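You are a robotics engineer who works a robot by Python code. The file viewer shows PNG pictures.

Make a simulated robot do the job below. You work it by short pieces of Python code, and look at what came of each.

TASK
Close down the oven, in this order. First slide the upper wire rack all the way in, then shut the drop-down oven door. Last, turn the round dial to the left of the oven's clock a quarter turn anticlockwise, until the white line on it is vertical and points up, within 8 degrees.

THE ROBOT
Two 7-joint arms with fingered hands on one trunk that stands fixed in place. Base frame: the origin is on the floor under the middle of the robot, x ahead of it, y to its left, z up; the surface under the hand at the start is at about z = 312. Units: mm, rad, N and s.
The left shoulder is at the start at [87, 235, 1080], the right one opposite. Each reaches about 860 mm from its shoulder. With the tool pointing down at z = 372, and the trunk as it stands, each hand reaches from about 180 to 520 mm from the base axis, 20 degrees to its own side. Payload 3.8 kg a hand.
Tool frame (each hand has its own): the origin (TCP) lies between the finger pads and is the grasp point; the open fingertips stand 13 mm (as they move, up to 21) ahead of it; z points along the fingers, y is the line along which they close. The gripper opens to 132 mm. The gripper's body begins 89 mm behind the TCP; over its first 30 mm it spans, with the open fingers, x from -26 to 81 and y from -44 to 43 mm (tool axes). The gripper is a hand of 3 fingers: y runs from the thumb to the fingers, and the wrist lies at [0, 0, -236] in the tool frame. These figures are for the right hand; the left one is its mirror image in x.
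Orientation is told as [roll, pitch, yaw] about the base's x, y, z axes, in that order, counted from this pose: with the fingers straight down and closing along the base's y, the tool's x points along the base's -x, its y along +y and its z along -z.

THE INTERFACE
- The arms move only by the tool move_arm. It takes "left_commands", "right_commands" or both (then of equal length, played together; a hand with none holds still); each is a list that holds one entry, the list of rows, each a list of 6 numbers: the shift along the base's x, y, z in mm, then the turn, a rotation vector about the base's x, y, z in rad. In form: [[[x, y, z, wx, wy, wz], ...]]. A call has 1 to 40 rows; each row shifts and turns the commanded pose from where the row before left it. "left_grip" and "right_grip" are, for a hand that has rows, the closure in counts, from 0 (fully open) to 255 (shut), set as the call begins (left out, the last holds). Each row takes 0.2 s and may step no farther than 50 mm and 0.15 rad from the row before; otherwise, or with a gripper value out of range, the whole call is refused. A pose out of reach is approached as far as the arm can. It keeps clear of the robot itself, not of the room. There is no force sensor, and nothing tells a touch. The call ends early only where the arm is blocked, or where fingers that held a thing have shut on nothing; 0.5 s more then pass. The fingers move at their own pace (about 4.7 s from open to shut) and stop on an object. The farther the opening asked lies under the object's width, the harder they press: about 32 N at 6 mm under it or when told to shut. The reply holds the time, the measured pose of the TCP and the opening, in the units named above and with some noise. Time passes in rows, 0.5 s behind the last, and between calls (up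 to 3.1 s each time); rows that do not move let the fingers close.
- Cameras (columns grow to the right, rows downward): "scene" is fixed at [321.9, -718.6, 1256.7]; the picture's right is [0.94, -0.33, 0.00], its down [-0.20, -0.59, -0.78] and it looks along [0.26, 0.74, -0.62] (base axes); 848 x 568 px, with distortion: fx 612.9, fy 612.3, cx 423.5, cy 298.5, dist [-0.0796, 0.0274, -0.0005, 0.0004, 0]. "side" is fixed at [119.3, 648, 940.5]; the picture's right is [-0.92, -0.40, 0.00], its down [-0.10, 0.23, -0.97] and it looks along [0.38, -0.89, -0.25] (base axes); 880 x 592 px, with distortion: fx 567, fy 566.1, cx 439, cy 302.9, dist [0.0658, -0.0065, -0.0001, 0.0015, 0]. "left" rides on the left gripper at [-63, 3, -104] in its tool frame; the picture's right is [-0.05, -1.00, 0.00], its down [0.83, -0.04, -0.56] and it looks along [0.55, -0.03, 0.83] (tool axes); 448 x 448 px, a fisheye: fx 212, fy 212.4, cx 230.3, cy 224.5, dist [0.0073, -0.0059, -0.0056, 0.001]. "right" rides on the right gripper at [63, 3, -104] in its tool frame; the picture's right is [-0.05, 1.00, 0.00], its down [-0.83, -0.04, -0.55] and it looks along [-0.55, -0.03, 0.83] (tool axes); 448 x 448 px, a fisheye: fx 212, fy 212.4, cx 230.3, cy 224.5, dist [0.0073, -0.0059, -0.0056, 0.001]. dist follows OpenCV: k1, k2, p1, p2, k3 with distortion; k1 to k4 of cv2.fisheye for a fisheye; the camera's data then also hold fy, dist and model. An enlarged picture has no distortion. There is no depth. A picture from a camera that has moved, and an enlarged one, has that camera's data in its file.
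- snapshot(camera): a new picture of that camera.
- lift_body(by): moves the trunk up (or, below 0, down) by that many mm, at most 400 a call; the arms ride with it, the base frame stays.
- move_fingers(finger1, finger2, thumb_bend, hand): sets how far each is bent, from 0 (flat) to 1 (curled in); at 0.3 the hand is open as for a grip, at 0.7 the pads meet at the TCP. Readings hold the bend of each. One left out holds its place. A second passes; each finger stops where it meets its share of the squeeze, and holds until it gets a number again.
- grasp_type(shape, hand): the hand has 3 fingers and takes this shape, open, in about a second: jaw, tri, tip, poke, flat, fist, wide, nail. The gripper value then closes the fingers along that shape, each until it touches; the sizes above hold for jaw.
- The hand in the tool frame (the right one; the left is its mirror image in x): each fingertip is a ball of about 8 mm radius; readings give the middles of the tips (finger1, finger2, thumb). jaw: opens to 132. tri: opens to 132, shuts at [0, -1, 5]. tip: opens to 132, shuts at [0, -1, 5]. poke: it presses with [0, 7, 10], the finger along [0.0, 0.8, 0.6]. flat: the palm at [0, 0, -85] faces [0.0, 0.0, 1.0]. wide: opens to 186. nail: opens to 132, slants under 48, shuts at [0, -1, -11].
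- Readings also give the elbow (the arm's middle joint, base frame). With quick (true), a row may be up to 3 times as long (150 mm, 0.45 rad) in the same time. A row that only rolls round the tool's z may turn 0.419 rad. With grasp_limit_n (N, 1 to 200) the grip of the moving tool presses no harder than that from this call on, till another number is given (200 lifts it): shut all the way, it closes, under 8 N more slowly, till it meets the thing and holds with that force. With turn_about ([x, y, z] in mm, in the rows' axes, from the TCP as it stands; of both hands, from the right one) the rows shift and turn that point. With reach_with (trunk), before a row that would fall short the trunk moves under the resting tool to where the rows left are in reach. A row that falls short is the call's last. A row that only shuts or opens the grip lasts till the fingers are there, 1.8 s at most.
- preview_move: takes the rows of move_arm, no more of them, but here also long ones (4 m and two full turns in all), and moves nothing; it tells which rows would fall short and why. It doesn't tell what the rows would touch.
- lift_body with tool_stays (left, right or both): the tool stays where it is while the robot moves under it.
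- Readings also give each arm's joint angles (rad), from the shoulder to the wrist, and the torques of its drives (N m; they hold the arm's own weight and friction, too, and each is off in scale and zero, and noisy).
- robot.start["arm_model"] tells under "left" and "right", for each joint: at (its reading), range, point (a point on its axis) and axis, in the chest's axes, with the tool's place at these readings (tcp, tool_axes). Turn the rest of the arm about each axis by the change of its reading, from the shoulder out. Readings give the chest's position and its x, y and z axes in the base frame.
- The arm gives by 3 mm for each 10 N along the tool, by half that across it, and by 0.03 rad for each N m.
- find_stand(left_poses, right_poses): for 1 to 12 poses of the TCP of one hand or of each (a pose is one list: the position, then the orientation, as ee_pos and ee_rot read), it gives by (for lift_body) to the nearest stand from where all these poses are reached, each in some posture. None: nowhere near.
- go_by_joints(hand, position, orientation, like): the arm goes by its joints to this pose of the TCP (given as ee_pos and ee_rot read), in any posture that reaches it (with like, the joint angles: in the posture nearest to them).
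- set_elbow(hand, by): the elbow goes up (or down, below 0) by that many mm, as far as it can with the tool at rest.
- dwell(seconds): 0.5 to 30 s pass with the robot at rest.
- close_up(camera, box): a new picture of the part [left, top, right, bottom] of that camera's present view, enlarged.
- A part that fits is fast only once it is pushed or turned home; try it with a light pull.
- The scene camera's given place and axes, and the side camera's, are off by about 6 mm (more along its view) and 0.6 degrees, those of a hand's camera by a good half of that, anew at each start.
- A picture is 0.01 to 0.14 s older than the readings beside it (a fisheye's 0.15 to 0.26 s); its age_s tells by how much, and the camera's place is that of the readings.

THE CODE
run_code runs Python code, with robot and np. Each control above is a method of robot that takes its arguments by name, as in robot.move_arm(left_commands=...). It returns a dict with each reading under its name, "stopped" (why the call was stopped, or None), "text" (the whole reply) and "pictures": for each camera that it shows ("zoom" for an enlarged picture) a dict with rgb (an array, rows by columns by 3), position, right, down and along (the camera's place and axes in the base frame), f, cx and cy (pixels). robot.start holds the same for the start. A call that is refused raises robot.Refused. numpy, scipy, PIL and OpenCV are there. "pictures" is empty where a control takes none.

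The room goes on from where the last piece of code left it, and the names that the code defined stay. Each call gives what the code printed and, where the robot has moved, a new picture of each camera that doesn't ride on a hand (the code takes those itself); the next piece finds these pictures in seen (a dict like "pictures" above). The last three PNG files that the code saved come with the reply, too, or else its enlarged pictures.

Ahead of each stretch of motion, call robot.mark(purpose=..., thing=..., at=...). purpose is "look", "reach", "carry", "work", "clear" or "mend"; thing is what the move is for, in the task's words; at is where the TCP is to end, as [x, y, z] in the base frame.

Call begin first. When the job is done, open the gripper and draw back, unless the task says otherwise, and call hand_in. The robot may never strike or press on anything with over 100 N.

Request:
begin()

```text
The code runs in /workdir/runs/start0.
clock: 0.0
left_ee_pos: [426.2, 105.4, 963.6]
left_ee_rot: [0.0, 0.002, 0.0]
left_grip_width: 132.2
left_shape: jaw
left_bend: [0.3, 0.3, 0.3]
left_fingertips: [[-12.0, 73.9, 5.4], [12.2, 73.7, 4.6], [0.2, -74.8, 3.2]]
left_joint angles: [1.845, 0.956, -0.84, 2.011, -1.395, 1.925, -0.075]
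left_joint torques: [15.63, 4.69, 7.62, 0.21, 0.26, -0.08, 0.03]
left_elbow: [376.6, 377.9, 1092.9]
right_ee_pos: [488.4, -293.7, 978.7]
right_ee_rot: [0.0, -0.002, 0.001]
right_grip_width: 132.1
right_shape: jaw
right_bend: [0.3, 0.3, 0.3]
right_fingertips: [[12.1, 73.8, 5.2], [-11.6, 74.2, 4.3], [-0.4, -75.5, 4.1]]
right_joint angles: [1.581, 1.316, -0.581, 1.808, -1.466, 2.011, 2.456]
right_joint torques: [12.64, 6.19, 7.31, 0.11, 0.06, 0.13, 0.1]
right_elbow: [296.6, -481.5, 1084.3]
trunk travel left (down, up): [-376.0, 105.0]
chest position: [40.4, -0.1, 1075.7]
chest axes: [[0.8939, 0.0, -0.4482], [0.0, 1.0, 0.0], [0.4482, 0.0, 0.8939]]
at 0 s; pictures: scene, side
```

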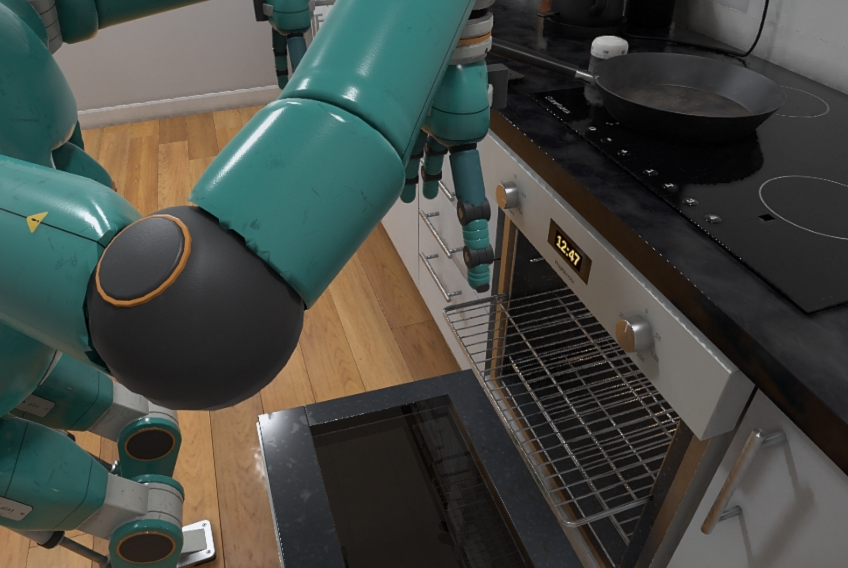

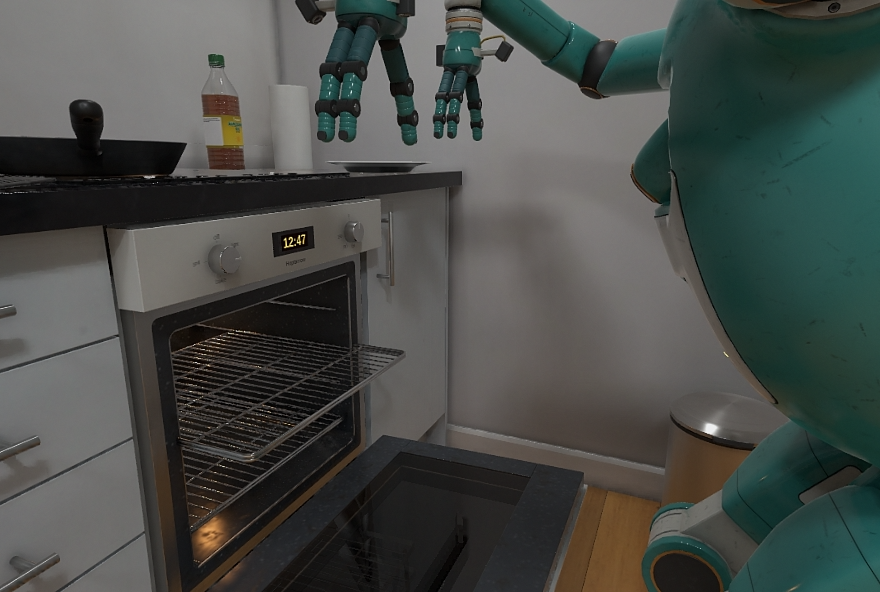

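```python
import cv2, json
from PIL import Image
s=robot.start
print(s.keys())
print(s['arm_model'])
P={}
for c in ['scene','side','left','right']:
    r=robot.snapshot(camera=c)
    P[c]=r['pictures'][c]
    print(c,{k:v for k,v in P[c].items() if k!='rgb'})
    Image.fromarray(P[c]['rgb']).save(f'{c}0.png')
for c in ['left','right']:
    Image.fromarray(P[c]['rgb']).resize((896,896),Image.LANCZOS).save(f'{c}0b.png')
```

```text
dict_keys(['stopped', 'text', 'clock', 'left_ee_pos', 'left_ee_rot', 'left_grip_width', 'left_shape', 'left_bend', 'left_fingertips', 'left_joint angles', 'left_joint torques', 'left_elbow', 'right_ee_pos', 'right_ee_rot', 'right_grip_width', 'right_shape', 'right_bend', 'right_fingertips', 'right_joint angles', 'right_joint torques', 'right_elbow', 'trunk travel left (down, up)', 'chest position', 'chest axes', 'pictures', 'arm_model'])
{'left': {'at': [1.84411, 0.95627, -0.83863, 2.01044, -1.39382, 1.9244, -0.07487], 'range': [[-1.15192, 2.96706], [-0.40143, 2.56563], [-2.56563, 2.56563], [0.03491, 2.51327], [-2.86234, 2.86234], [-2.00713, 2.00713], [-3.00197, 3.00197]], 'point': [[20.0, 173.9, 0.0], [39.6, 235.3, 24.7], [113.4, 285.5, 61.9], [293.2, 379.5, 165.3], [308.0, 294.3, 215.0], [289.3, 105.0, 284.1], [313.9, 105.0, 234.9]], 'axis': [[0.0, -0.9553, -0.2955], [-0.2699, -0.2846, 0.9199], [-0.7629, -0.5197, -0.3846], [0.5935, -0.3269, -0.7355], [0.0926, 0.9355, -0.341], [0.8915, 0.0747, 0.4469], [-0.4481, 0.0, 0.894]], 'slides': [False, False, False, False, False, False, False], 'tcp': [395.2, 105.0, 72.8], 'tool_axes': [[-0.894, 0.0002, -0.4481], [0.0001, 1.0, 0.0001], [0.4481, 0.0, -0.894]]}, 'right': {'at': [1.58162, 1.31528, -0.58172, 1.80764, -1.4659, 2.00992, 2.45603], 'range': [[-1.15192, 2.96706], [-0.40143, 2.56563], [-2.56563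, 2.56563], [0.03491, 2.51327], [-2.86234, 2.86234], [-2.00713, 2.00713], [-3.00197, 3.00197]], 'point': [[20.0, -173.9, 0.0], [40.4, -236.8, 19.7], [91.4, -315.2, 44.5], [223.9, -482.4, 123.6], [272.9, -435.4, 196.7], [337.9, -293.6, 325.6], [362.6, -293.6, 276.5]], 'axis': [[0.0, -0.9553, 0.2955], [0.0109, -0.2955, -0.9553], [0.5273, -0.81, 0.2566], [-0.7159, -0.2609, 0.6477], [0.3212, 0.7006, 0.6372], [-0.6916, 0.6332, -0.3476], [0.4491, -0.0001, -0.8935]], 'slides': [False, False, False, False, False, False, False], 'tcp': [444.0, -293.6, 114.5], 'tool_axes': [[-0.8935, 0.0, -0.4491], [0.0, 1.0, -0.0001], [0.4491, -0.0001, -0.8935]]}}
scene {'position': array([ 321.9, -718.6, 1256.7]), 'right': array([ 0.9449, -0.3274,  0.    ]), 'down': array([-0.2037, -0.5878, -0.783 ]), 'along': array([ 0.2563,  0.7398, -0.6221]), 'f': 612.9, 'cx': 423.5, 'cy': 298.5, 'fy': 612.3, 'dist': array([-0.0796,  0.0274, -0.0005,  0.0004,  0.    ]), 'model': 'radial', 'age_s': 0.043}
side {'position': array([119.3, 648. , 940.5]), 'right': array([-0.9182, -0.3961,  0.    ]), 'down': array([-0.0974,  0.2258, -0.9693]), 'along': array([ 0.384 , -0.89  , -0.2459]), 'f': 567.0, 'cx': 439.0, 'cy': 302.9, 'fy': 566.1, 'dist': array([ 0.0658, -0.0065, -0.0001,  0.0015,  0.    ]), 'model': 'radial', 'age_s': 0.028}
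left {'position': array([ 488.8,  108. , 1066.7]), 'right': array([ 0.0514, -0.9987,  0.0011]), 'down': array([-0.8303, -0.0421,  0.5557]), 'along': array([-0.5548, -0.0295, -0.8315]), 'f': 212.0, 'cx': 230.3, 'cy': 224.5, 'fy': 212.4, 'dist': array([ 0.0073, -0.0059, -0.0056,  0.001 ]), 'model': 'fisheye', 'age_s': 0.205}
right {'position': array([ 425.3, -290. , 1080.6]), 'right': array([5.090e-02, 9.987e-01, 2.000e-04]), 'down': array([ 0.8294, -0.0424,  0.5571]), 'along': array([ 0.5564, -0.0282, -0.8305]), 'f': 212.0, 'cx': 230.3, 'cy': 224.5, 'fy': 212.4, 'dist': array([ 0.0073, -0.0059, -0.0056,  0.001 ]), 'model': 'fisheye', 'age_s': 0.225}
at 0 s; pictures: right0.png, left0b.png, right0b.png
```

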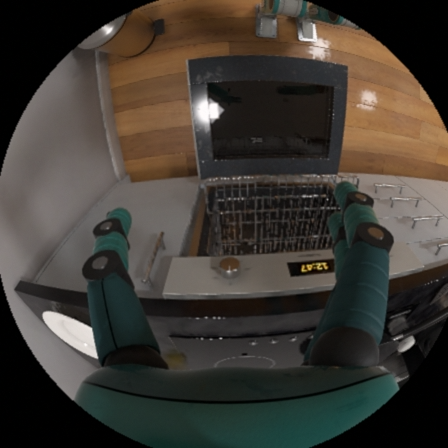

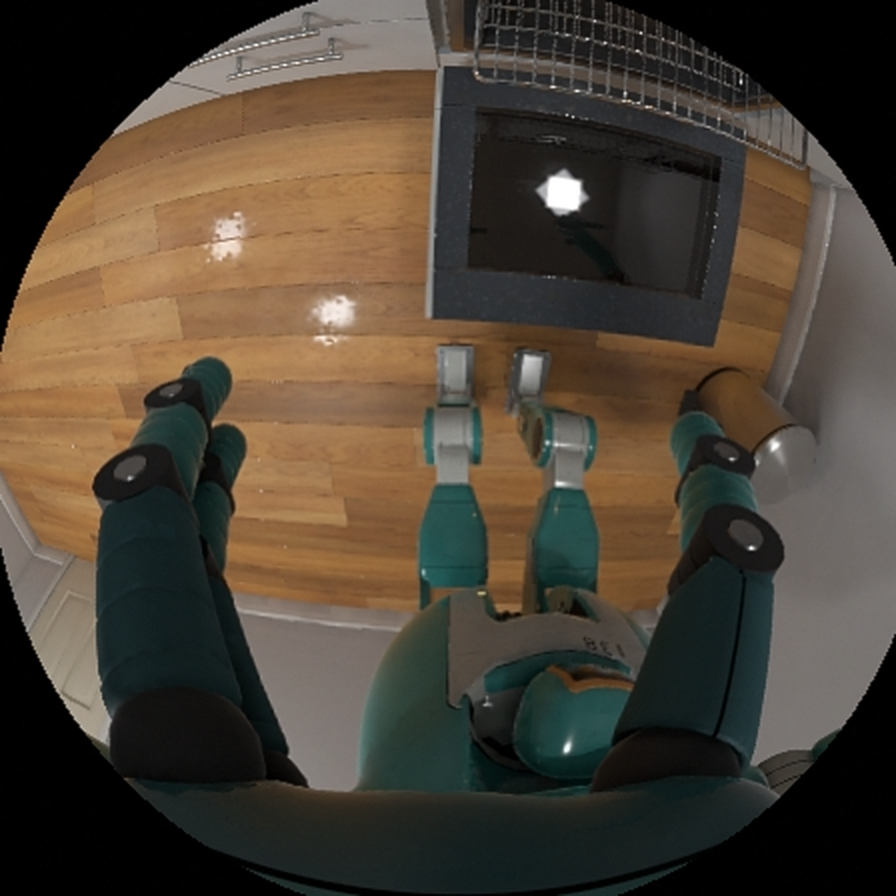

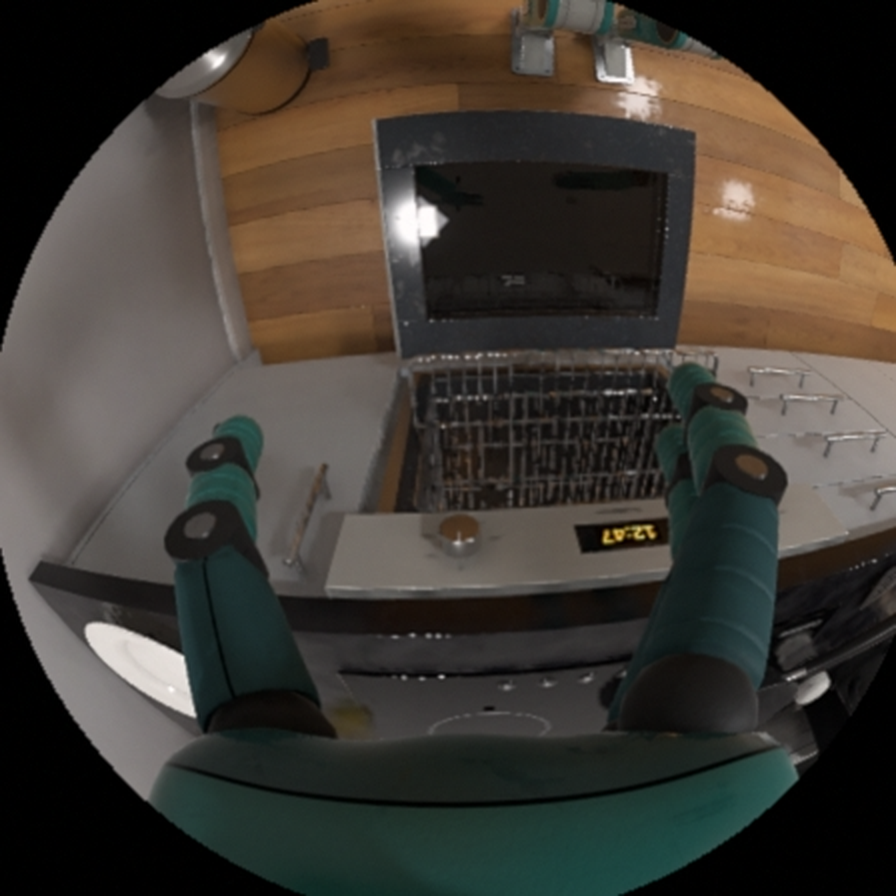

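```python
Z={}
def zoom(c,box,name):
    r=robot.close_up(camera=c,box=box)
    p=r['pictures']['zoom']; Z[name]=p
    Image.fromarray(p['rgb']).save(name+'.png')
    print(name,p['rgb'].shape,{k:v for k,v in p.items() if k!='rgb'})
    return p
zoom('side',[180,215,270,305],'z1')
zoom('scene',[470,160,550,240],'z2')
zoom('side',[140,270,440,520],'z3')
```

```text
z1 (587, 880, 3) {'position': array([119.3, 648. , 940.5]), 'right': array([-0.9182, -0.3961,  0.    ]), 'down': array([-0.0974,  0.2258, -0.9693]), 'along': array([ 0.384 , -0.89  , -0.2459]), 'f': 3713.4, 'cx': 1828.9, 'cy': 572.7, 'age_s': 0.028}
z2 (572, 848, 3) {'position': array([ 321.9, -718.6, 1256.7]), 'right': array([ 0.9449, -0.3274,  0.    ]), 'down': array([-0.2037, -0.5878, -0.783 ]), 'along': array([ 0.2563,  0.7398, -0.6221]), 'f': 4325.5, 'cx': -189.8, 'cy': 985.1, 'age_s': 0.043}
z3 (587, 880, 3) {'position': array([119.3, 648. , 940.5]), 'right': array([-0.9182, -0.3961,  0.    ]), 'down': array([-0.0974,  0.2258, -0.9693]), 'along': array([ 0.384 , -0.89  , -0.2459]), 'f': 1338.8, 'cx': 786.5, 'cy': 77.8, 'age_s': 0.028}
at 0 s; pictures: z1.png, z2.png, z3.png
```

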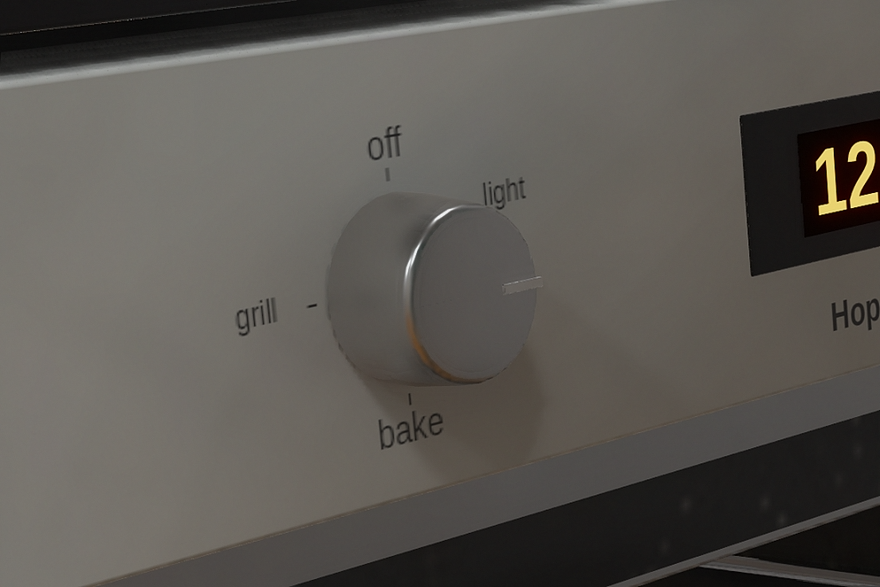

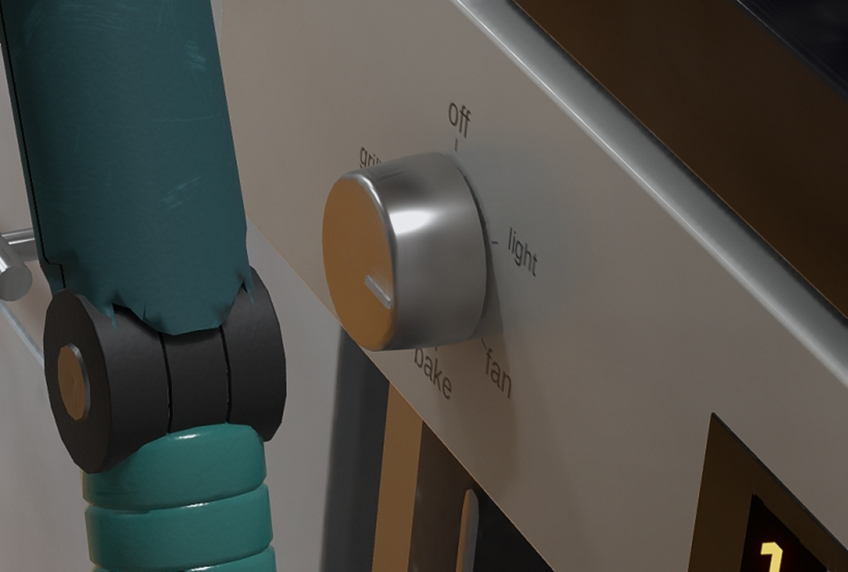

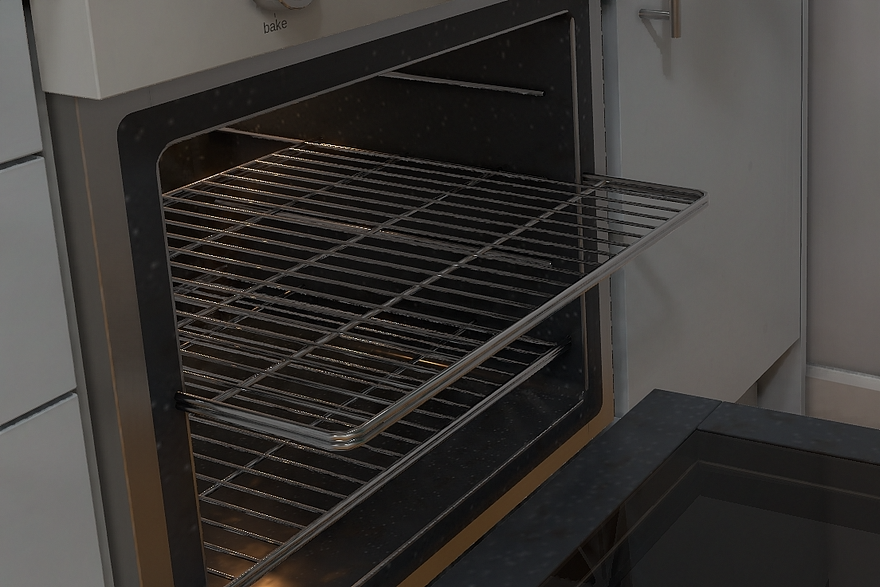

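```python
zoom('scene',[420,270,720,560],'z4')
zoom('side',[340,410,640,592],'z5')
zoom('scene',[230,350,530,568],'z6')
```

```text
z4 (572, 848, 3) {'position': array([ 321.9, -718.6, 1256.7]), 'right': array([ 0.9449, -0.3274,  0.    ]), 'down': array([-0.2037, -0.5878, -0.783 ]), 'along': array([ 0.2563,  0.7398, -0.6221]), 'f': 1172.4, 'cx': 135.1, 'cy': 55.2, 'age_s': 0.043}
z5 (587, 880, 3) {'position': array([119.3, 648. , 940.5]), 'right': array([-0.9182, -0.3961,  0.    ]), 'down': array([-0.0974,  0.2258, -0.9693]), 'along': array([ 0.384 , -0.89  , -0.2459]), 'f': 1678.2, 'cx': 292.0, 'cy': -285.2, 'age_s': 0.028}
z6 (572, 848, 3) {'position': array([ 321.9, -718.6, 1256.7]), 'right': array([ 0.9449, -0.3274,  0.    ]), 'down': array([-0.2037, -0.5878, -0.783 ]), 'along': array([ 0.2563,  0.7398, -0.6221]), 'f': 1561.1, 'cx': 538.3, 'cy': -131.6, 'age_s': 0.043}
at 0 s; pictures: z4.png, z5.png, z6.png
```

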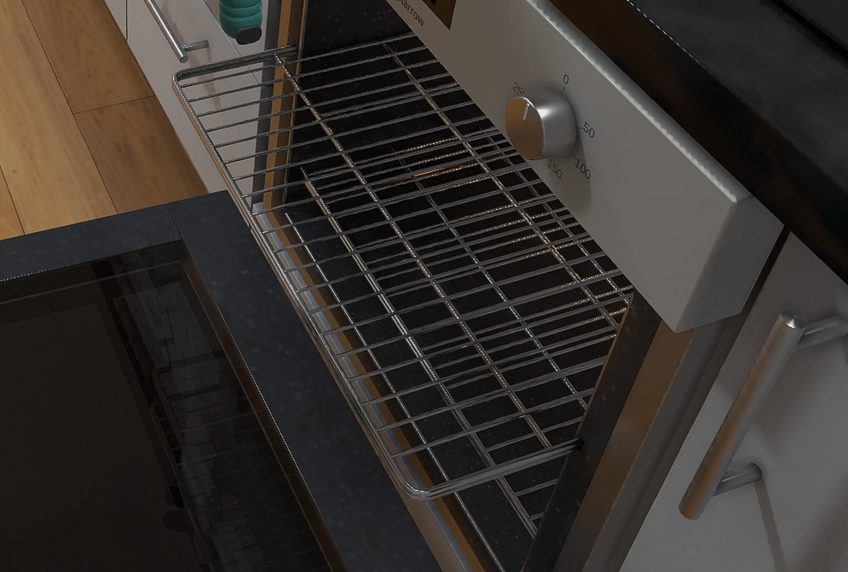

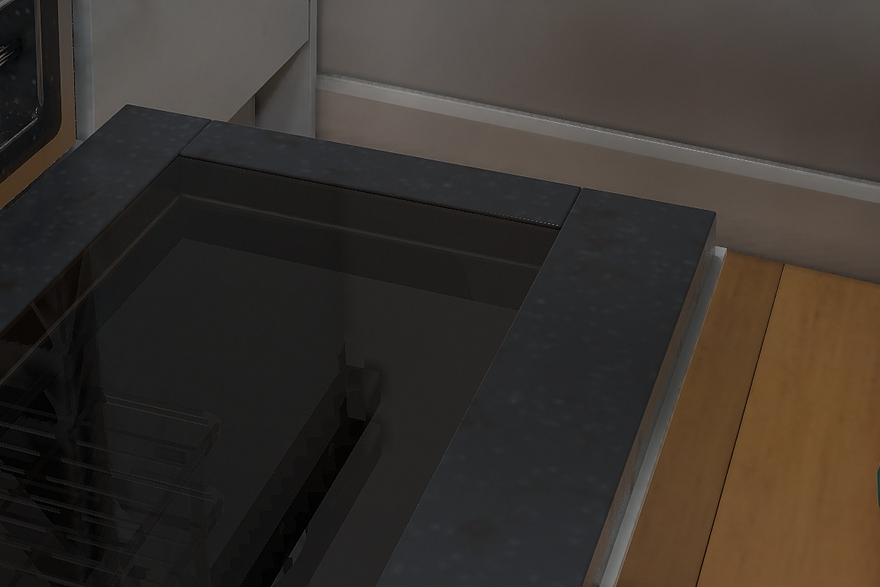

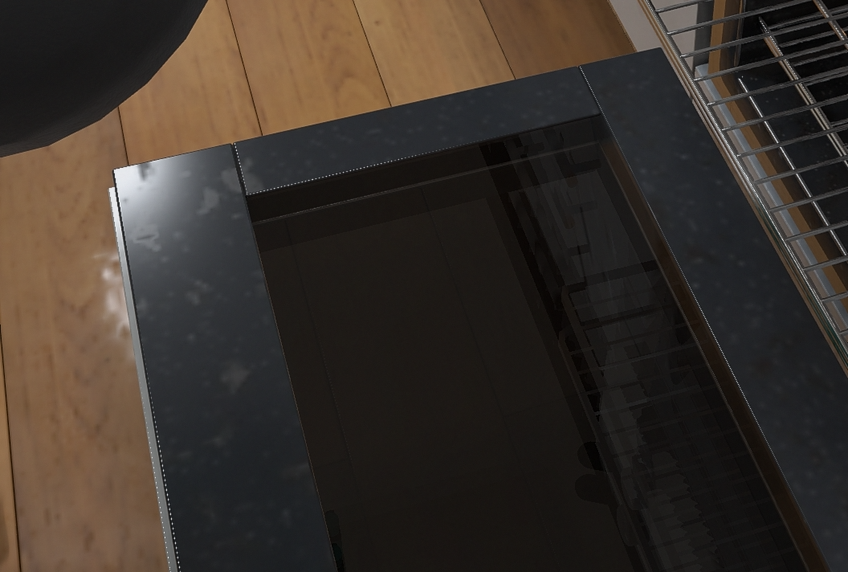

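```python
def ray(p,u,v):
    fx=p['f']; fy=p.get('fy',fx)
    K=np.array([[fx,0,p['cx']],[0,fy,p['cy']],[0,0,1.]])
    pt=np.array([[[u,v]]],float)
    if p.get('model')=='fisheye':
        xd=(u-p['cx'])/fx; yd=(v-p['cy'])/fy; td=np.hypot(xd,yd); k=p['dist']; t=td
        for _ in range(30): t=td/(1+k[0]*t**2+k[1]*t**4+k[2]*t**6+k[3]*t**8)
        d=np.array([xd/td*np.sin(t),yd/td*np.sin(t),np.cos(t)])
    elif 'dist' in p:
        x,y=cv2.undistortPoints(pt,K,np.array(p['dist']))[0,0]; d=np.array([x,y,1])
    else:
        d=np.array([(u-p['cx'])/fx,(v-p['cy'])/fy,1])
    w=d[0]*np.array(p['right'])+d[1]*np.array(p['down'])+d[2]*np.array(p['along'])
    return np.array(p['position'],float),w/np.linalg.norm(w)
def proj(p,X):
    X=np.array(X,float)-np.array(p['position'])
    c=np.array([X@np.array(p['right']),X@np.array(p['down']),X@np.array(p['along'])])
    fx=p['f']; fy=p.get('fy',fx)
    if p.get('model')=='fisheye':
        r=np.hypot(c[0],c[1]); t=np.arctan2(r,c[2]); k=p['dist']
        td=t*(1+k[0]*t**2+k[1]*t**4+k[2]*t**6+k[3]*t**8)
        x,y=c[0]/r*td,c[1]/r*td
    else:
        x,y=c[0]/c[2],c[1]/c[2]
        if 'dist' in p:
            k1,k2,p1,p2,k3=p['dist']; r2=x*x+y*y; f=1+k1*r2+k2*r2**2+k3*r2**3
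            x,y=x*f+2*p1*x*y+p2*(r2+2*x*x), y*f+p1*(r2+2*y*y)+2*p2*x*y
    return np.array([fx*x+p['cx'],fy*y+p['cy']])
def tri(*obs):
    A=np.zeros((3,3));b=np.zeros(3);rs=[ray(*o) for o in obs]
    for o,d in rs:
        M=np.eye(3)-np.outer(d,d);A+=M;b+=M@o
    X=np.linalg.solve(A,b)
    return X.round(1),[round(float(np.linalg.norm(np.cross(X-o,d))),1) for o,d in rs]
def onplane(p,u,v,ax,val):
    o,d=ray(p,u,v); return (o+d*(val-o[ax])/d[ax]).round(1)
L=P['left'];R=P['right']
print('dial face',tri((Z['z1'],474,294),(Z['z2'],357,262)))
print('line inner',tri((Z['z1'],504,289),(Z['z2'],367,279)))
print('line outer',tri((Z['z1'],541,282),(Z['z2'],390,305)))
print('off tick',tri((Z['z1'],387,174),(Z['z2'],456,145)))
print('clock TL',tri((Z['z1'],740,116),(Z['z2'],713,412)))
print('rack FL',tri((Z['z3'],345,436),(Z['z4'],176,76),(L,477/2,78/2)))
print('rack FR',tri((Z['z3'],706,194),(Z['z4'],418,494),(R,410/2,360/2)))
print('door near L',tri((Z['z6'],114,169),(L,433/2,317/2),(R,696/2,131/2)))
print('door near R',tri((Z['z5'],716,211),(L,714/2,346/2),(R,377/2,119/2)))
print('door far R',tri((Z['z5'],128,104),(R,402/2,357/2)))
print('door far L',tri((Z['z6'],660,48),(L,444/2,67/2)))
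print('panel BR',tri((P['side'],381,246),(Z['z4'],675,332),(R,345/2,515/2)))
print('dial2',tri((P['side'],358,232),(Z['z4'],523,128),(R,458/2,529/2)))
```

```text
dial face (array([707.3,  29. , 798.1]), [2.4, 2.4])
line inner (array([706. ,  21.3, 798.1]), [2.3, 2.3])
line outer (array([706.1,   9.7, 797.9]), [2.2, 2.2])
off tick (array([728.5,  29.2, 822.9]), [2.7, 2.7])
clock TL (array([727.6, -87.1, 822.4]), [2.5, 2.5])
rack FL (array([644.3,  94.4, 538.4]), [1.7, 1.6, 2.3])
rack FR (array([ 639. , -372.3,  541.5]), [1.2, 2.5, 2.9])
door near L (array([271.3, 144.9, 322.9]), [2.8, 3.0, 5.6])
door near R (array([ 268.6, -425.3,  321.3]), [6.0, 6.7, 4.4])
door far R (array([ 720.7, -418.6,  312. ]), [0.8, 0.8])
door far L (array([732.3, 147.1, 303.3]), [0.1, 0.1])
panel BR (array([ 724.7, -433.8,  753.2]), [3.0, 3.3, 3.7])
dial2 (array([ 703.6, -308.6,  799.2]), [2.9, 3.2, 2.2])
at 0 s; pictures: none, as the robot has not moved
```

```python
zoom('right',[175,40,365,200],'z7')
zoom('left',[200,10,410,190],'z8')
zoom('right',[150,160,440,320],'z9')
```

```text
z7 (448, 448, 3) {'position': array([ 425.3, -290. , 1080.6]), 'right': array([5.090e-02, 9.987e-01, 2.000e-04]), 'down': array([ 0.8294, -0.0424,  0.5571]), 'along': array([ 0.5564, -0.0282, -0.8305]), 'f': 302.3, 'cx': 111.0, 'cy': 471.8, 'age_s': 0.225}
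z8 (448, 448, 3) {'position': array([ 488.8,  108. , 1066.7]), 'right': array([ 0.0514, -0.9987,  0.0011]), 'down': array([-0.8303, -0.0421,  0.5557]), 'along': array([-0.5548, -0.0295, -0.8315]), 'f': 188.7, 'cx': 43.3, 'cy': 404.4, 'age_s': 0.205}
z9 (448, 448, 3) {'position': array([ 425.3, -290. , 1080.6]), 'right': array([5.090e-02, 9.987e-01, 2.000e-04]), 'down': array([ 0.8294, -0.0424,  0.5571]), 'along': array([ 0.5564, -0.0282, -0.8305]), 'f': 204.2, 'cx': 87.4, 'cy': 192.9, 'age_s': 0.225}
at 0 s; pictures: z7.png, z8.png, z9.png
```

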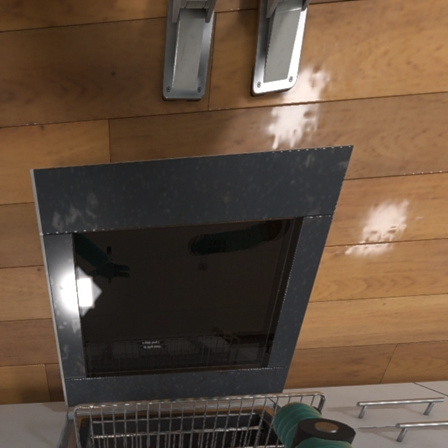

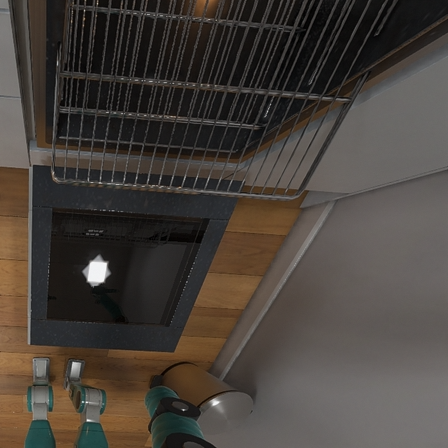

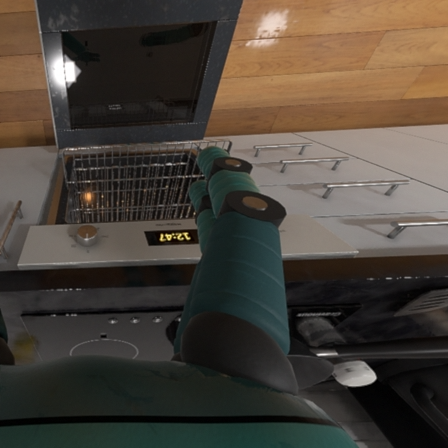

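```python
zoom('side',[530,455,630,535],'z10')
zoom('side',[320,400,420,480],'z11')
zoom('side',[90,200,230,340],'z12')
```

```text
z10 (587, 880, 3) {'position': array([119.3, 648. , 940.5]), 'right': array([-0.9182, -0.3961,  0.    ]), 'down': array([-0.0974,  0.2258, -0.9693]), 'along': array([ 0.384 , -0.89  , -0.2459]), 'f': 4206.7, 'cx': -592.0, 'cy': -1116.6, 'age_s': 0.028}
z11 (587, 880, 3) {'position': array([119.3, 648. , 940.5]), 'right': array([-0.9182, -0.3961,  0.    ]), 'down': array([-0.0974,  0.2258, -0.9693]), 'along': array([ 0.384 , -0.89  , -0.2459]), 'f': 4185.1, 'cx': 947.5, 'cy': -714.8, 'age_s': 0.028}
z12 (587, 880, 3) {'position': array([119.3, 648. , 940.5]), 'right': array([-0.9182, -0.3961,  0.    ]), 'down': array([-0.0974,  0.2258, -0.9693]), 'along': array([ 0.384 , -0.89  , -0.2459]), 'f': 2394.3, 'cx': 1599.4, 'cy': 430.8, 'age_s': 0.028}
at 0 s; pictures: z10.png, z11.png, z12.png
```

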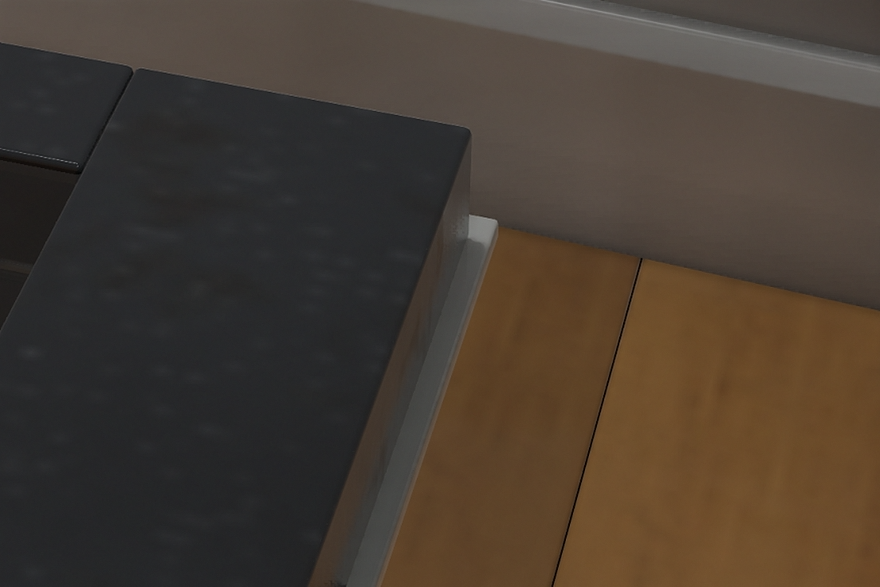

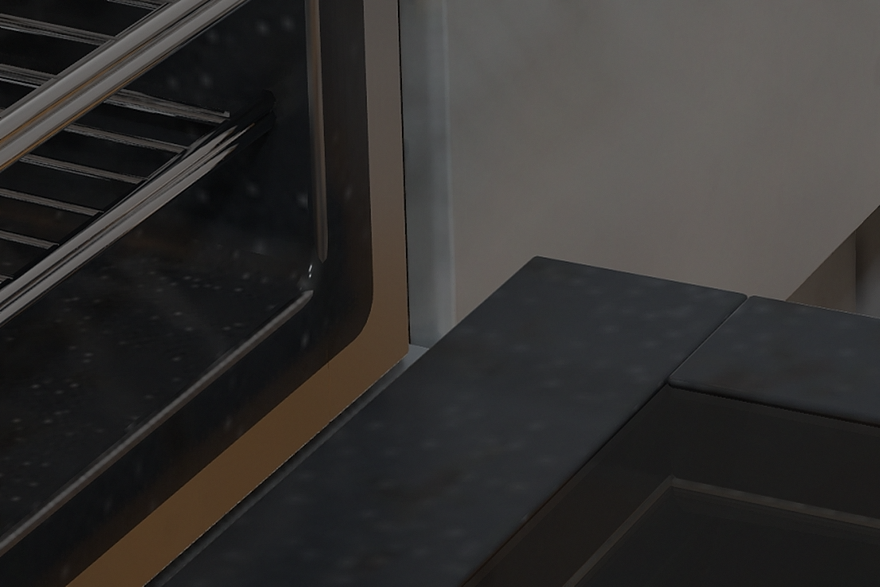

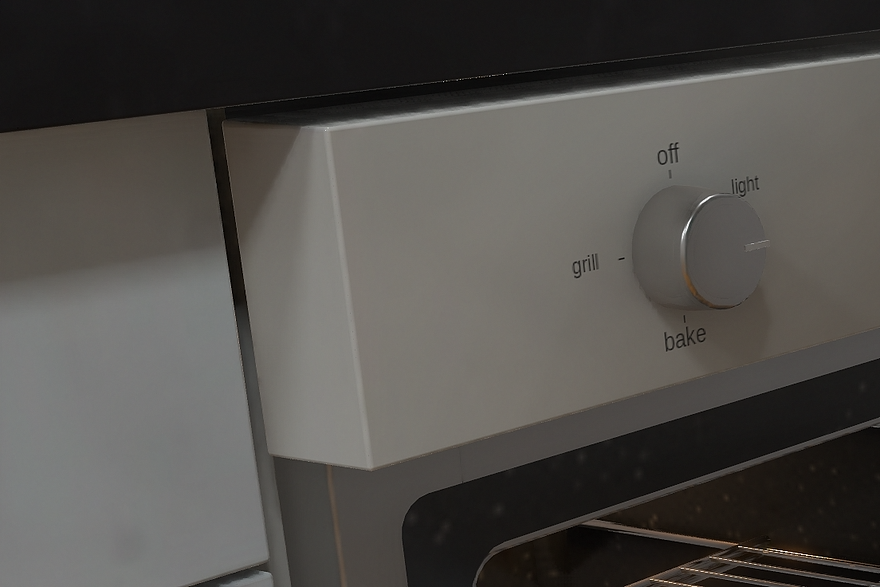

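```python
zoom('scene',[230,395,320,475],'z13')
zoom('scene',[430,285,560,400],'z14')
zoom('scene',[650,340,790,460],'z15')
```

```text
z13 (572, 848, 3) {'position': array([ 321.9, -718.6, 1256.7]), 'right': array([ 0.9449, -0.3274,  0.    ]), 'down': array([-0.2037, -0.5878, -0.783 ]), 'along': array([ 0.2563,  0.7398, -0.6221]), 'f': 4256.2, 'cx': 1467.0, 'cy': -673.8, 'age_s': 0.043}
z14 (572, 848, 3) {'position': array([ 321.9, -718.6, 1256.7]), 'right': array([ 0.9449, -0.3274,  0.    ]), 'down': array([-0.2037, -0.5878, -0.783 ]), 'along': array([ 0.2563,  0.7398, -0.6221]), 'f': 3027.3, 'cx': 68.7, 'cy': 66.8, 'age_s': 0.043}
z15 (572, 848, 3) {'position': array([ 321.9, -718.6, 1256.7]), 'right': array([ 0.9449, -0.3274,  0.    ]), 'down': array([-0.2037, -0.5878, -0.783 ]), 'along': array([ 0.2563,  0.7398, -0.6221]), 'f': 2807.5, 'cx': -965.6, 'cy': -192.7, 'age_s': 0.043}
at 0 s; pictures: z13.png, z14.png, z15.png
```

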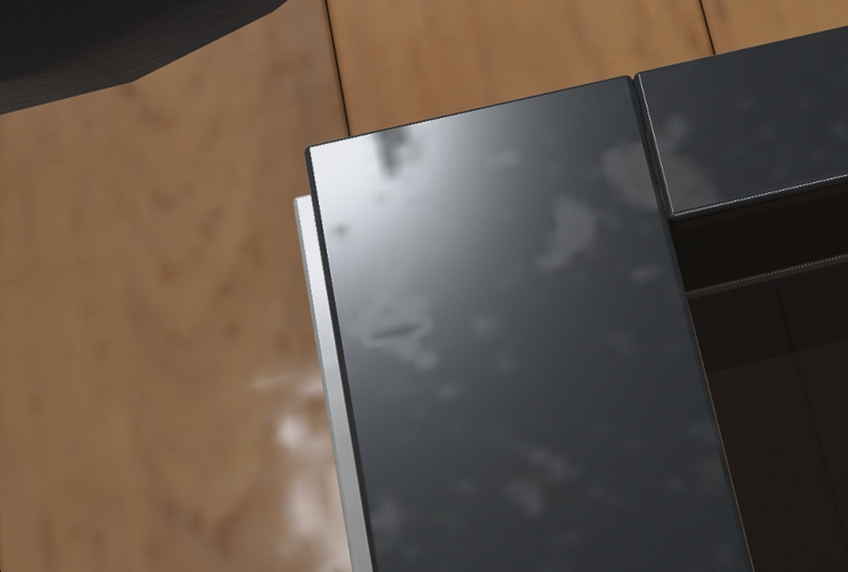

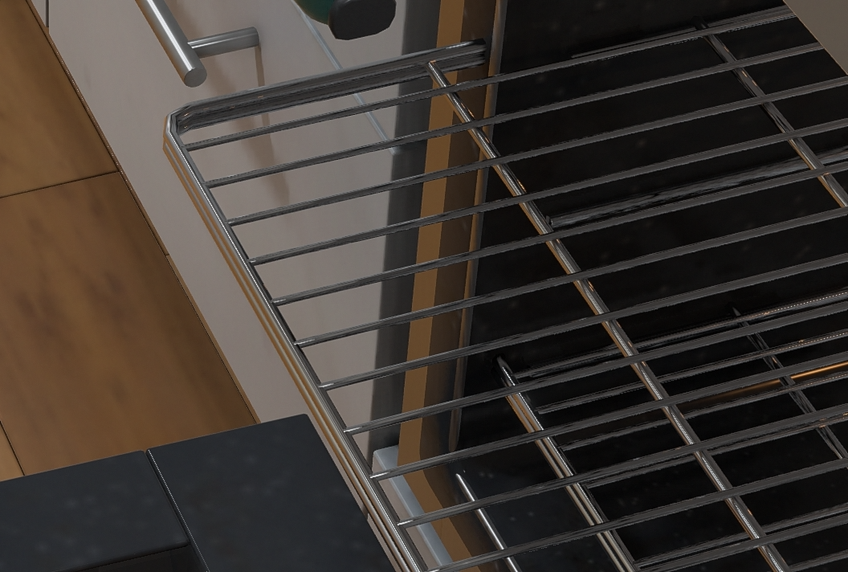

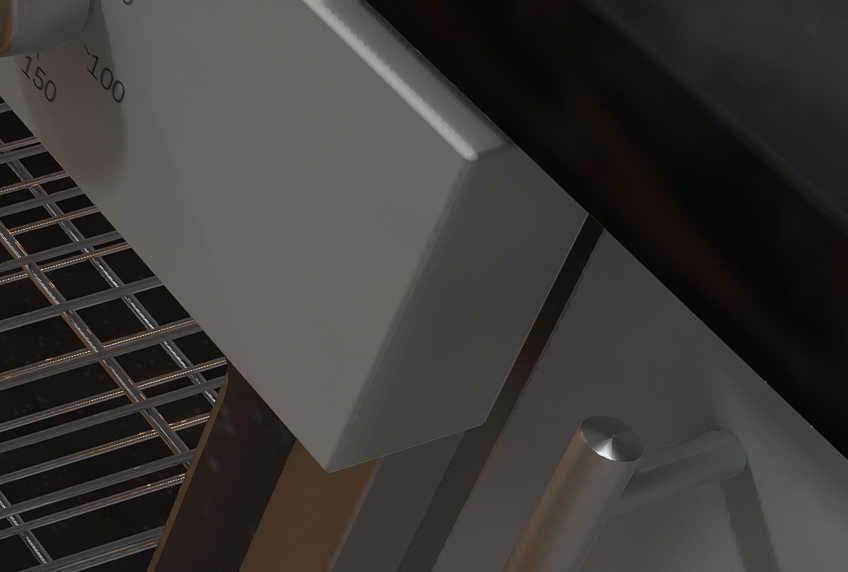

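```python
zoom('side',[300,70,500,170],'z16')
zoom('side',[260,190,400,280],'z17')
zoom('scene',[530,200,680,370],'z18')
```

```text
z16 (587, 880, 3) {'position': array([119.3, 648. , 940.5]), 'right': array([-0.9182, -0.3961,  0.    ]), 'down': array([-0.0974,  0.2258, -0.9693]), 'along': array([ 0.384 , -0.89  , -0.2459]), 'f': 2509.0, 'cx': 611.4, 'cy': 1096.5, 'age_s': 0.028}
z17 (587, 880, 3) {'position': array([119.3, 648. , 940.5]), 'right': array([-0.9182, -0.3961,  0.    ]), 'down': array([-0.0974,  0.2258, -0.9693]), 'along': array([ 0.384 , -0.89  , -0.2459]), 'f': 3585.1, 'cx': 1126.0, 'cy': 721.9, 'age_s': 0.028}
z18 (572, 848, 3) {'position': array([ 321.9, -718.6, 1256.7]), 'right': array([ 0.9449, -0.3274,  0.    ]), 'down': array([-0.2037, -0.5878, -0.783 ]), 'along': array([ 0.2563,  0.7398, -0.6221]), 'f': 2029.5, 'cx': -183.7, 'cy': 331.1, 'age_s': 0.043}
at 0 s; pictures: z16.png, z17.png, z18.png
```

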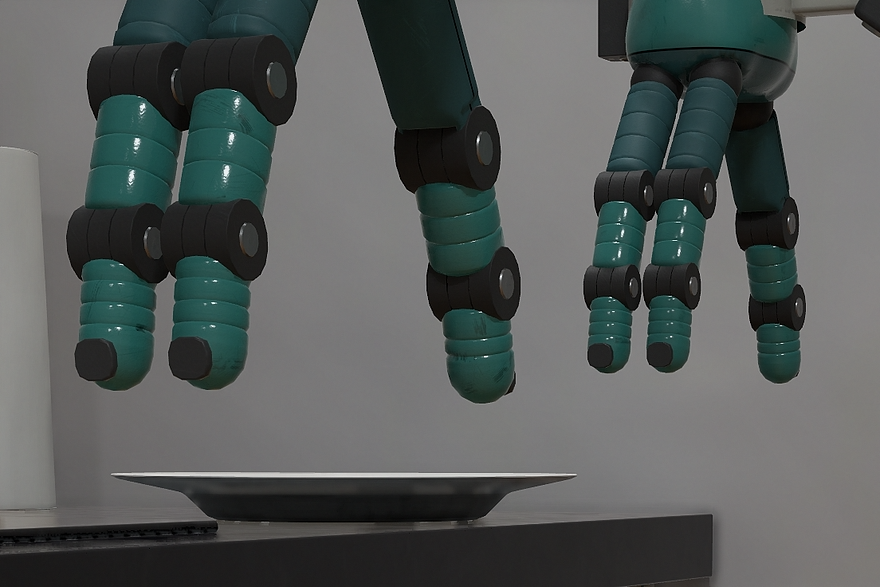

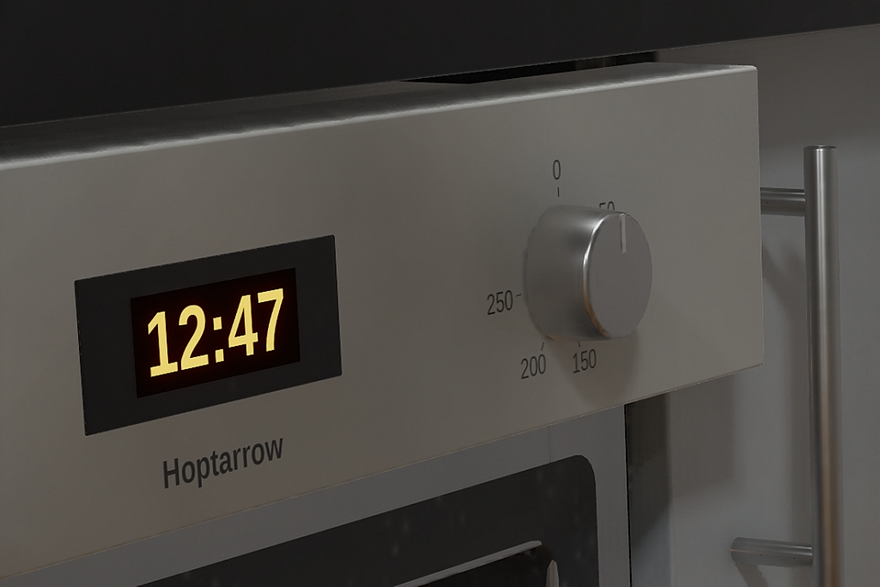

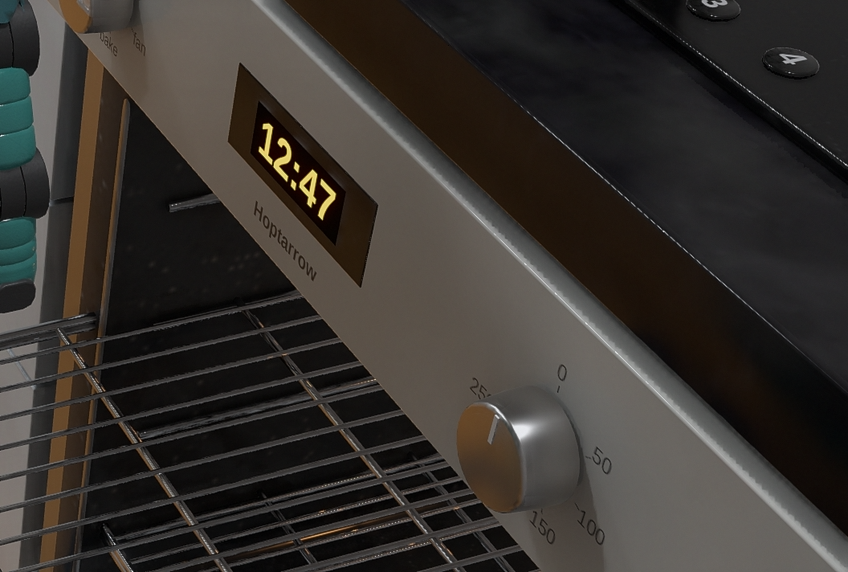

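```python
from scipy.optimize import least_squares
from scipy.spatial.transform import Rotation as Rot
R0=np.diag([-1.,1,-1])
def Rtool(rpy): return Rot.from_euler('xyz',rpy).as_matrix()@R0
def rpy_of(Rm): return Rot.from_matrix(Rm@R0.T).as_euler('xyz')
def tips(r,h):
    return np.array(r[h+'_ee_pos'])+np.array(r[h+'_fingertips'])@Rtool(r[h+'_ee_rot']).T
def adj(p,c):
    q=dict(p); Rr=Rot.from_rotvec(c[3:6]).as_matrix()
    q['position']=np.array(p['position'])+c[:3]
    for k in ['right','down','along']: q[k]=Rr@np.array(p[k])
    return q
g0=dict(X=727,Y=-140,psi=0,W=297,zb=753,zt=845,cw=52,cz0=780,cz1=822,dy=169,dz=798,dh=22,tz=823,
        dnx=-457,dnz=315,dfx=-5,dfz=312,dw=285,rx=-85,rz=540,rw=233,lnx=-464,lnz=280,lw=297,li=7,lo=19,
        s1x=-365,s2x=-65,fx=43,fz=290,fw=280,pbx=60)
names=list(g0)
def pts(g):
    def sz(x): return g['dfz']+(g['dnz']-g['dfz'])*(x-g['dfx'])/(g['dnx']-g['dfx'])
    d=dict(pTL=(0,g['W'],g['zt']),pBL=(0,g['W'],g['zb']),pTR=(0,-g['W'],g['zt']),pBR=(0,-g['W'],g['zb']),
      pBLb=(g['pbx'],g['W'],g['zb']),pBRb=(g['pbx'],-g['W'],g['zb']),
      cTL=(0,g['cw'],g['cz1']),cTR=(0,-g['cw'],g['cz1']),cBL=(0,g['cw'],g['cz0']),cBR=(0,-g['cw'],g['cz0']),
      d1=(-g['dh'],g['dy'],g['dz']),d2=(-g['dh'],-g['dy'],g['dz']),t1=(0,g['dy'],g['tz']),t2=(0,-g['dy'],g['tz']),
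      l1i=(-g['dh']-1,g['dy']-g['li'],g['dz']),l1o=(-g['dh']-1,g['dy']-g['lo'],g['dz']),
      l2i=(-g['dh']-1,-g['dy'],g['dz']+g['li']),l2o=(-g['dh']-1,-g['dy'],g['dz']+g['lo']),
      dNL=(g['dnx'],g['dw'],g['dnz']),dNR=(g['dnx'],-g['dw'],g['dnz']),dFL=(g['dfx'],g['dw'],g['dfz']),dFR=(g['dfx'],-g['dw'],g['dfz']),
      s1L=(g['s1x'],g['dw'],sz(g['s1x'])),s1R=(g['s1x'],-g['dw'],sz(g['s1x'])),s2L=(g['s2x'],g['dw'],sz(g['s2x'])),s2R=(g['s2x'],-g['dw'],sz(g['s2x'])),
      lNL=(g['lnx'],g['W'],g['lnz']),lNR=(g['lnx'],-g['W'],g['lnz']),
      fL=(g['fx'],g['fw'],g['fz']),fR=(g['fx'],-g['fw'],g['fz']),fLt=(g['fx'],g['fw'],g['zb']),
      rL=(g['rx'],g['rw'],g['rz']),rR=(g['rx'],-g['rw'],g['rz']))
    c,s_=np.cos(g['psi']),np.sin(g['psi'])
    return {k:np.array([g['X']+c*v[0]-s_*v[1],g['Y']+s_*v[0]+c*v[1],v[2]]) for k,v in d.items()}
obs=[('side','z12','pTL',327,126),('side','z12','pBL',370,470),('side','z12','pBLb',270,454),('side','z17','pTR',757,67),('side','z17','pBR',763,364),
('scene','z15','pTR',472,158),('scene','z15','pBR',329,472),('scene','z15','pBRb',483,425),
('side','z17','cTL',75,281),('side','z17','cTR',334,235),('side','z17','cBL',86,435),('side','z17','cBR',342,375),
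('scene','z18','cTL',240,63),('scene','z18','cTR',377,205),('scene','z18','cBL',228,140),('scene','z18','cBR',361,287),
('side','z1','t1',387,174),('scene','z2','t1',456,145),('side','z17','t2',558,192),('scene','z18','t2',558,389),
('side','z1','l1i',504,289),('scene','z2','l1i',367,279),('side','z1','l1o',541,282),('scene','z2','l1o',390,305),
('side','z17','l2i',624,254),('side','z17','l2o',623,213),('scene','z18','l2i',490,443),('scene','z18','l2o',496,416),
('scene','z13','dNL',306,148),('side','z10','dNR',471,128),('scene','z14','dFL',306,413),('side','z11','dFR',535,256),
('scene','z13','s1L',634,75),('side','z10','s1R',134,68),('scene','z14','s2L',146,450),('side','z11','s2R',749,295),
('scene','z13','lNL',293,198),('side','z10','lNR',498,220),
('side','z11','fR',409,352),('scene','z14','fL',397,455),
('side','z3','rL',345,436),('scene','z4','rL',176,76),('side','z3','rR',706,194),('scene','z4','rR',418,494),
('right','z7','dNR',34,170),('right','z7','dNL',353,145),('right','z7','dFR',67,404),('left','z8','dNL',31,345),('left','z8','dNR',174,352),('left','z8','dFL',33,165),
('left','z8','rL',53,181),('left','z8','rR',297,197),('right','z9','pTR',18,268),('right','z9','pBR',29,226),('right','z9','cBR',144,231),('right','z9','cTR',147,246),('right','z9','pTL',358,252)]
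tl,tr=tips(s,'left'),tips(s,'right')
known=[('side','z16',tl[0],116,352),('side','z16',tl[1],209,351),('side','z16',tl[2],481,370),
('side','z16',tr[1],608,351),('side','z16',tr[0],668,351),('side','z16',tr[2],779,362)]
cams=['scene','side','left','right']
def res(x,verbose=False):
    g=dict(zip(names,x[:len(names)])); C={c:x[len(names)+6*i:len(names)+6*i+6] for i,c in enumerate(cams)}
    W=pts(g); r=[]
    for c,z,n,u,v in obs:
        p=Z[z]; e=(proj(adj(p,C[c]),W[n])-[u,v]); sig=max(1.5,p['f']*0.0008)*(3 if n in('rL','rR','fL') else 1)
        r+=list(e/sig)
        if verbose and np.abs(e/sig).max()>1.5: print(c,n,e.round(1))
    for c,z,X,u,v in known:
        p=Z[z]; e=(proj(adj(p,C[c]),X)-[u,v]); r+=list(e/(p['f']*0.002))
        if verbose: print('known',e.round(1))
    for c in cams:
        k=1 if c in('scene','side') else .55
        r+=list(C[c][:3]/(4.5*k))+list(C[c][3:]/(0.007*k))
    r+=[(g[n]-g0[n])/200 for n in names]
    return np.array(r)
x0=np.r_[[g0[n] for n in names],np.zeros(24)]
sol=least_squares(res,x0,x_scale='jac'); res(sol.x,True)
cov=np.linalg.inv(sol.jac.T@sol.jac)
G=dict(zip(names,sol.x)); 
for i,n in enumerate(names): print(n,round(G[n],3),'+-',round(np.sqrt(cov[i,i]),3))
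CC={c:sol.x[len(names)+6*i:len(names)+6*i+6] for i,c in enumerate(cams)}
print({c:v.round(4) for c,v in CC.items()},sol.cost)
```

```text
right dFR [0.7 2.9]
right pTR [-2.1 -2.9]
known [-1.6  2.8]
known [ 3.7 -1.9]
known [ 0.2 -4.3]
known [-0.5 -1.2]
known [0.9 0.7]
known [-0.3  0.6]
X 727.855 +- 1.794
Y -135.962 +- 2.038
psi -0.0 +- 0.003
W 297.899 +- 1.119
zb 750.54 +- 1.482
zt 851.868 +- 1.125
cw 54.815 +- 0.407
cz0 781.217 +- 1.352
cz1 820.304 +- 1.238
dy 170.225 +- 0.714
dz 796.689 +- 1.246
dh 22.058 +- 0.373
tz 821.395 +- 1.233
dnx -460.593 +- 2.221
dnz 321.821 +- 2.955
dfx 0.987 +- 1.704
dfz 305.629 +- 3.34
dw 284.901 +- 1.84
rx -86.295 +- 2.076
rz 539.203 +- 2.984
rw 233.919 +- 2.161
lnx -468.265 +- 2.343
lnz 288.25 +- 2.928
lw 297.0 +- 200.0
li 7.148 +- 0.55
lo 19.08 +- 0.552
s1x -366.928 +- 2.041
s2x -74.766 +- 1.704
fx 50.596 +- 5.619
fz 259.642 +- 6.826
fw 287.467 +- 8.909
pbx 42.646 +- 0.661
{'scene': array([ 1.8054e+00, -3.6740e-01,  6.5494e+00, -1.7000e-03,  3.2000e-03,
        4.3000e-03]), 'side': array([ 1.4332e+00, -5.4941e+00, -2.3012e+00,  1.3000e-03,  2.9000e-03,
        5.6000e-03]), 'left': array([-1.2194e+00,  9.4010e-01, -1.0448e+00,  2.3000e-03,  2.6000e-03,
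       -9.0000e-04]), 'right': array([-2.2059e+00, -4.6520e-01,  2.7939e+00,  3.7000e-03, -2.5000e-03,
       -1.5000e-03])} 17.809637235147893
at 0 s; pictures: none, as the robot has not moved
```

```python
def A(z,c): return adj(Z[z] if z in Z else P[z],CC[c])
Ps,Pd,Pl,Pr=A('scene','scene'),A('side','side'),A('left','left'),A('right','right')
print('lower rack L (scene)',onplane(A('z14','scene'),503,362,1,-136+232),'R (side)',onplane(A('z11','side'),270,100,1,-136-232))
print('cavity R edge',onplane(A('z11','side'),320,200,1,-136-240),'top',onplane(A('z3','side'),380,72,0,770),'bottom',onplane(A('z11','side'),150,425,0,770))
print('bin top',tri((Pd,738,412),(Pl,790/2,465/2)))
print('wall',onplane(Pd,600,486,2,0),onplane(Pr,220/2,200/2,2,0))
print('worktop edge',onplane(Pd,462,171,0,745),onplane(Pd,0,195,0,745))
print('pan handle root',tri((Pd,88,150),(Ps,590,78)))
print('pan handle tip?',onplane(Pd,86,108,1,100),onplane(Ps,495,48,1,100))
print('feet',onplane(A('z7','right'),185,99,2,10),onplane(A('z7','right'),275,93,2,10))
def Rzy(z,y):
    z=np.array(z,float);z/=np.linalg.norm(z);y=np.array(y,float);y-=z*(y@z);y/=np.linalg.norm(y)
    return np.c_[np.cross(y,z),y,z]
def pose(p,Rm): return [float(v) for v in list(p)+list(rpy_of(Rm))]
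import warnings; warnings.filterwarnings('ignore')
for ysign in (1,-1):
  for yy in (-250,-330):
    for pit in (0,15,30):
        a=np.radians(pit); Rm=Rzy([np.cos(a),0,-np.sin(a)],[0,0,ysign])
        r=robot.find_stand(right_poses=[pose([230,yy,235],Rm),pose([315,yy,235],Rm)])
        print(ysign,yy,pit,r['text'])
```

```text
lower rack L (scene) [794.1  96.  365.2] R (side) [ 791.6 -368.   370.8]
cavity R edge [ 779.9 -376.   335.5] top [ 770. -104.  700.] bottom [ 770.  -266.6  316.5]
bin top (array([ -18.2, -817.4,  334.7]), [8.0, 8.0])
wall [ 287.8 -919.6    0. ] [ 327.  -917.5    0. ]
worktop edge [ 745.  -949.9  899.5] [745.  283.5 897.4]
pan handle root (array([874.4,  94.5, 943.6]), [1.0, 1.0])
pan handle tip? [857.1 100.  994.6] [ 710.9  100.  1003.1]
feet [105.  -96.1  10. ] [106.5 112.2  10. ]
1 -250 0 by: -300.0
1 -250 15 by: -300.0
1 -250 30 by: -300.0
1 -330 0 by: -300.0
1 -330 15 by: -300.0
1 -330 30 by: -300.0
-1 -250 0 by: -300.0
-1 -250 15 by: -300.0
-1 -250 30 by: -300.0
-1 -330 0 by: -300.0
-1 -330 15 by: -300.0
-1 -330 30 by: -300.0
at 0 s; pictures: scene, side
```

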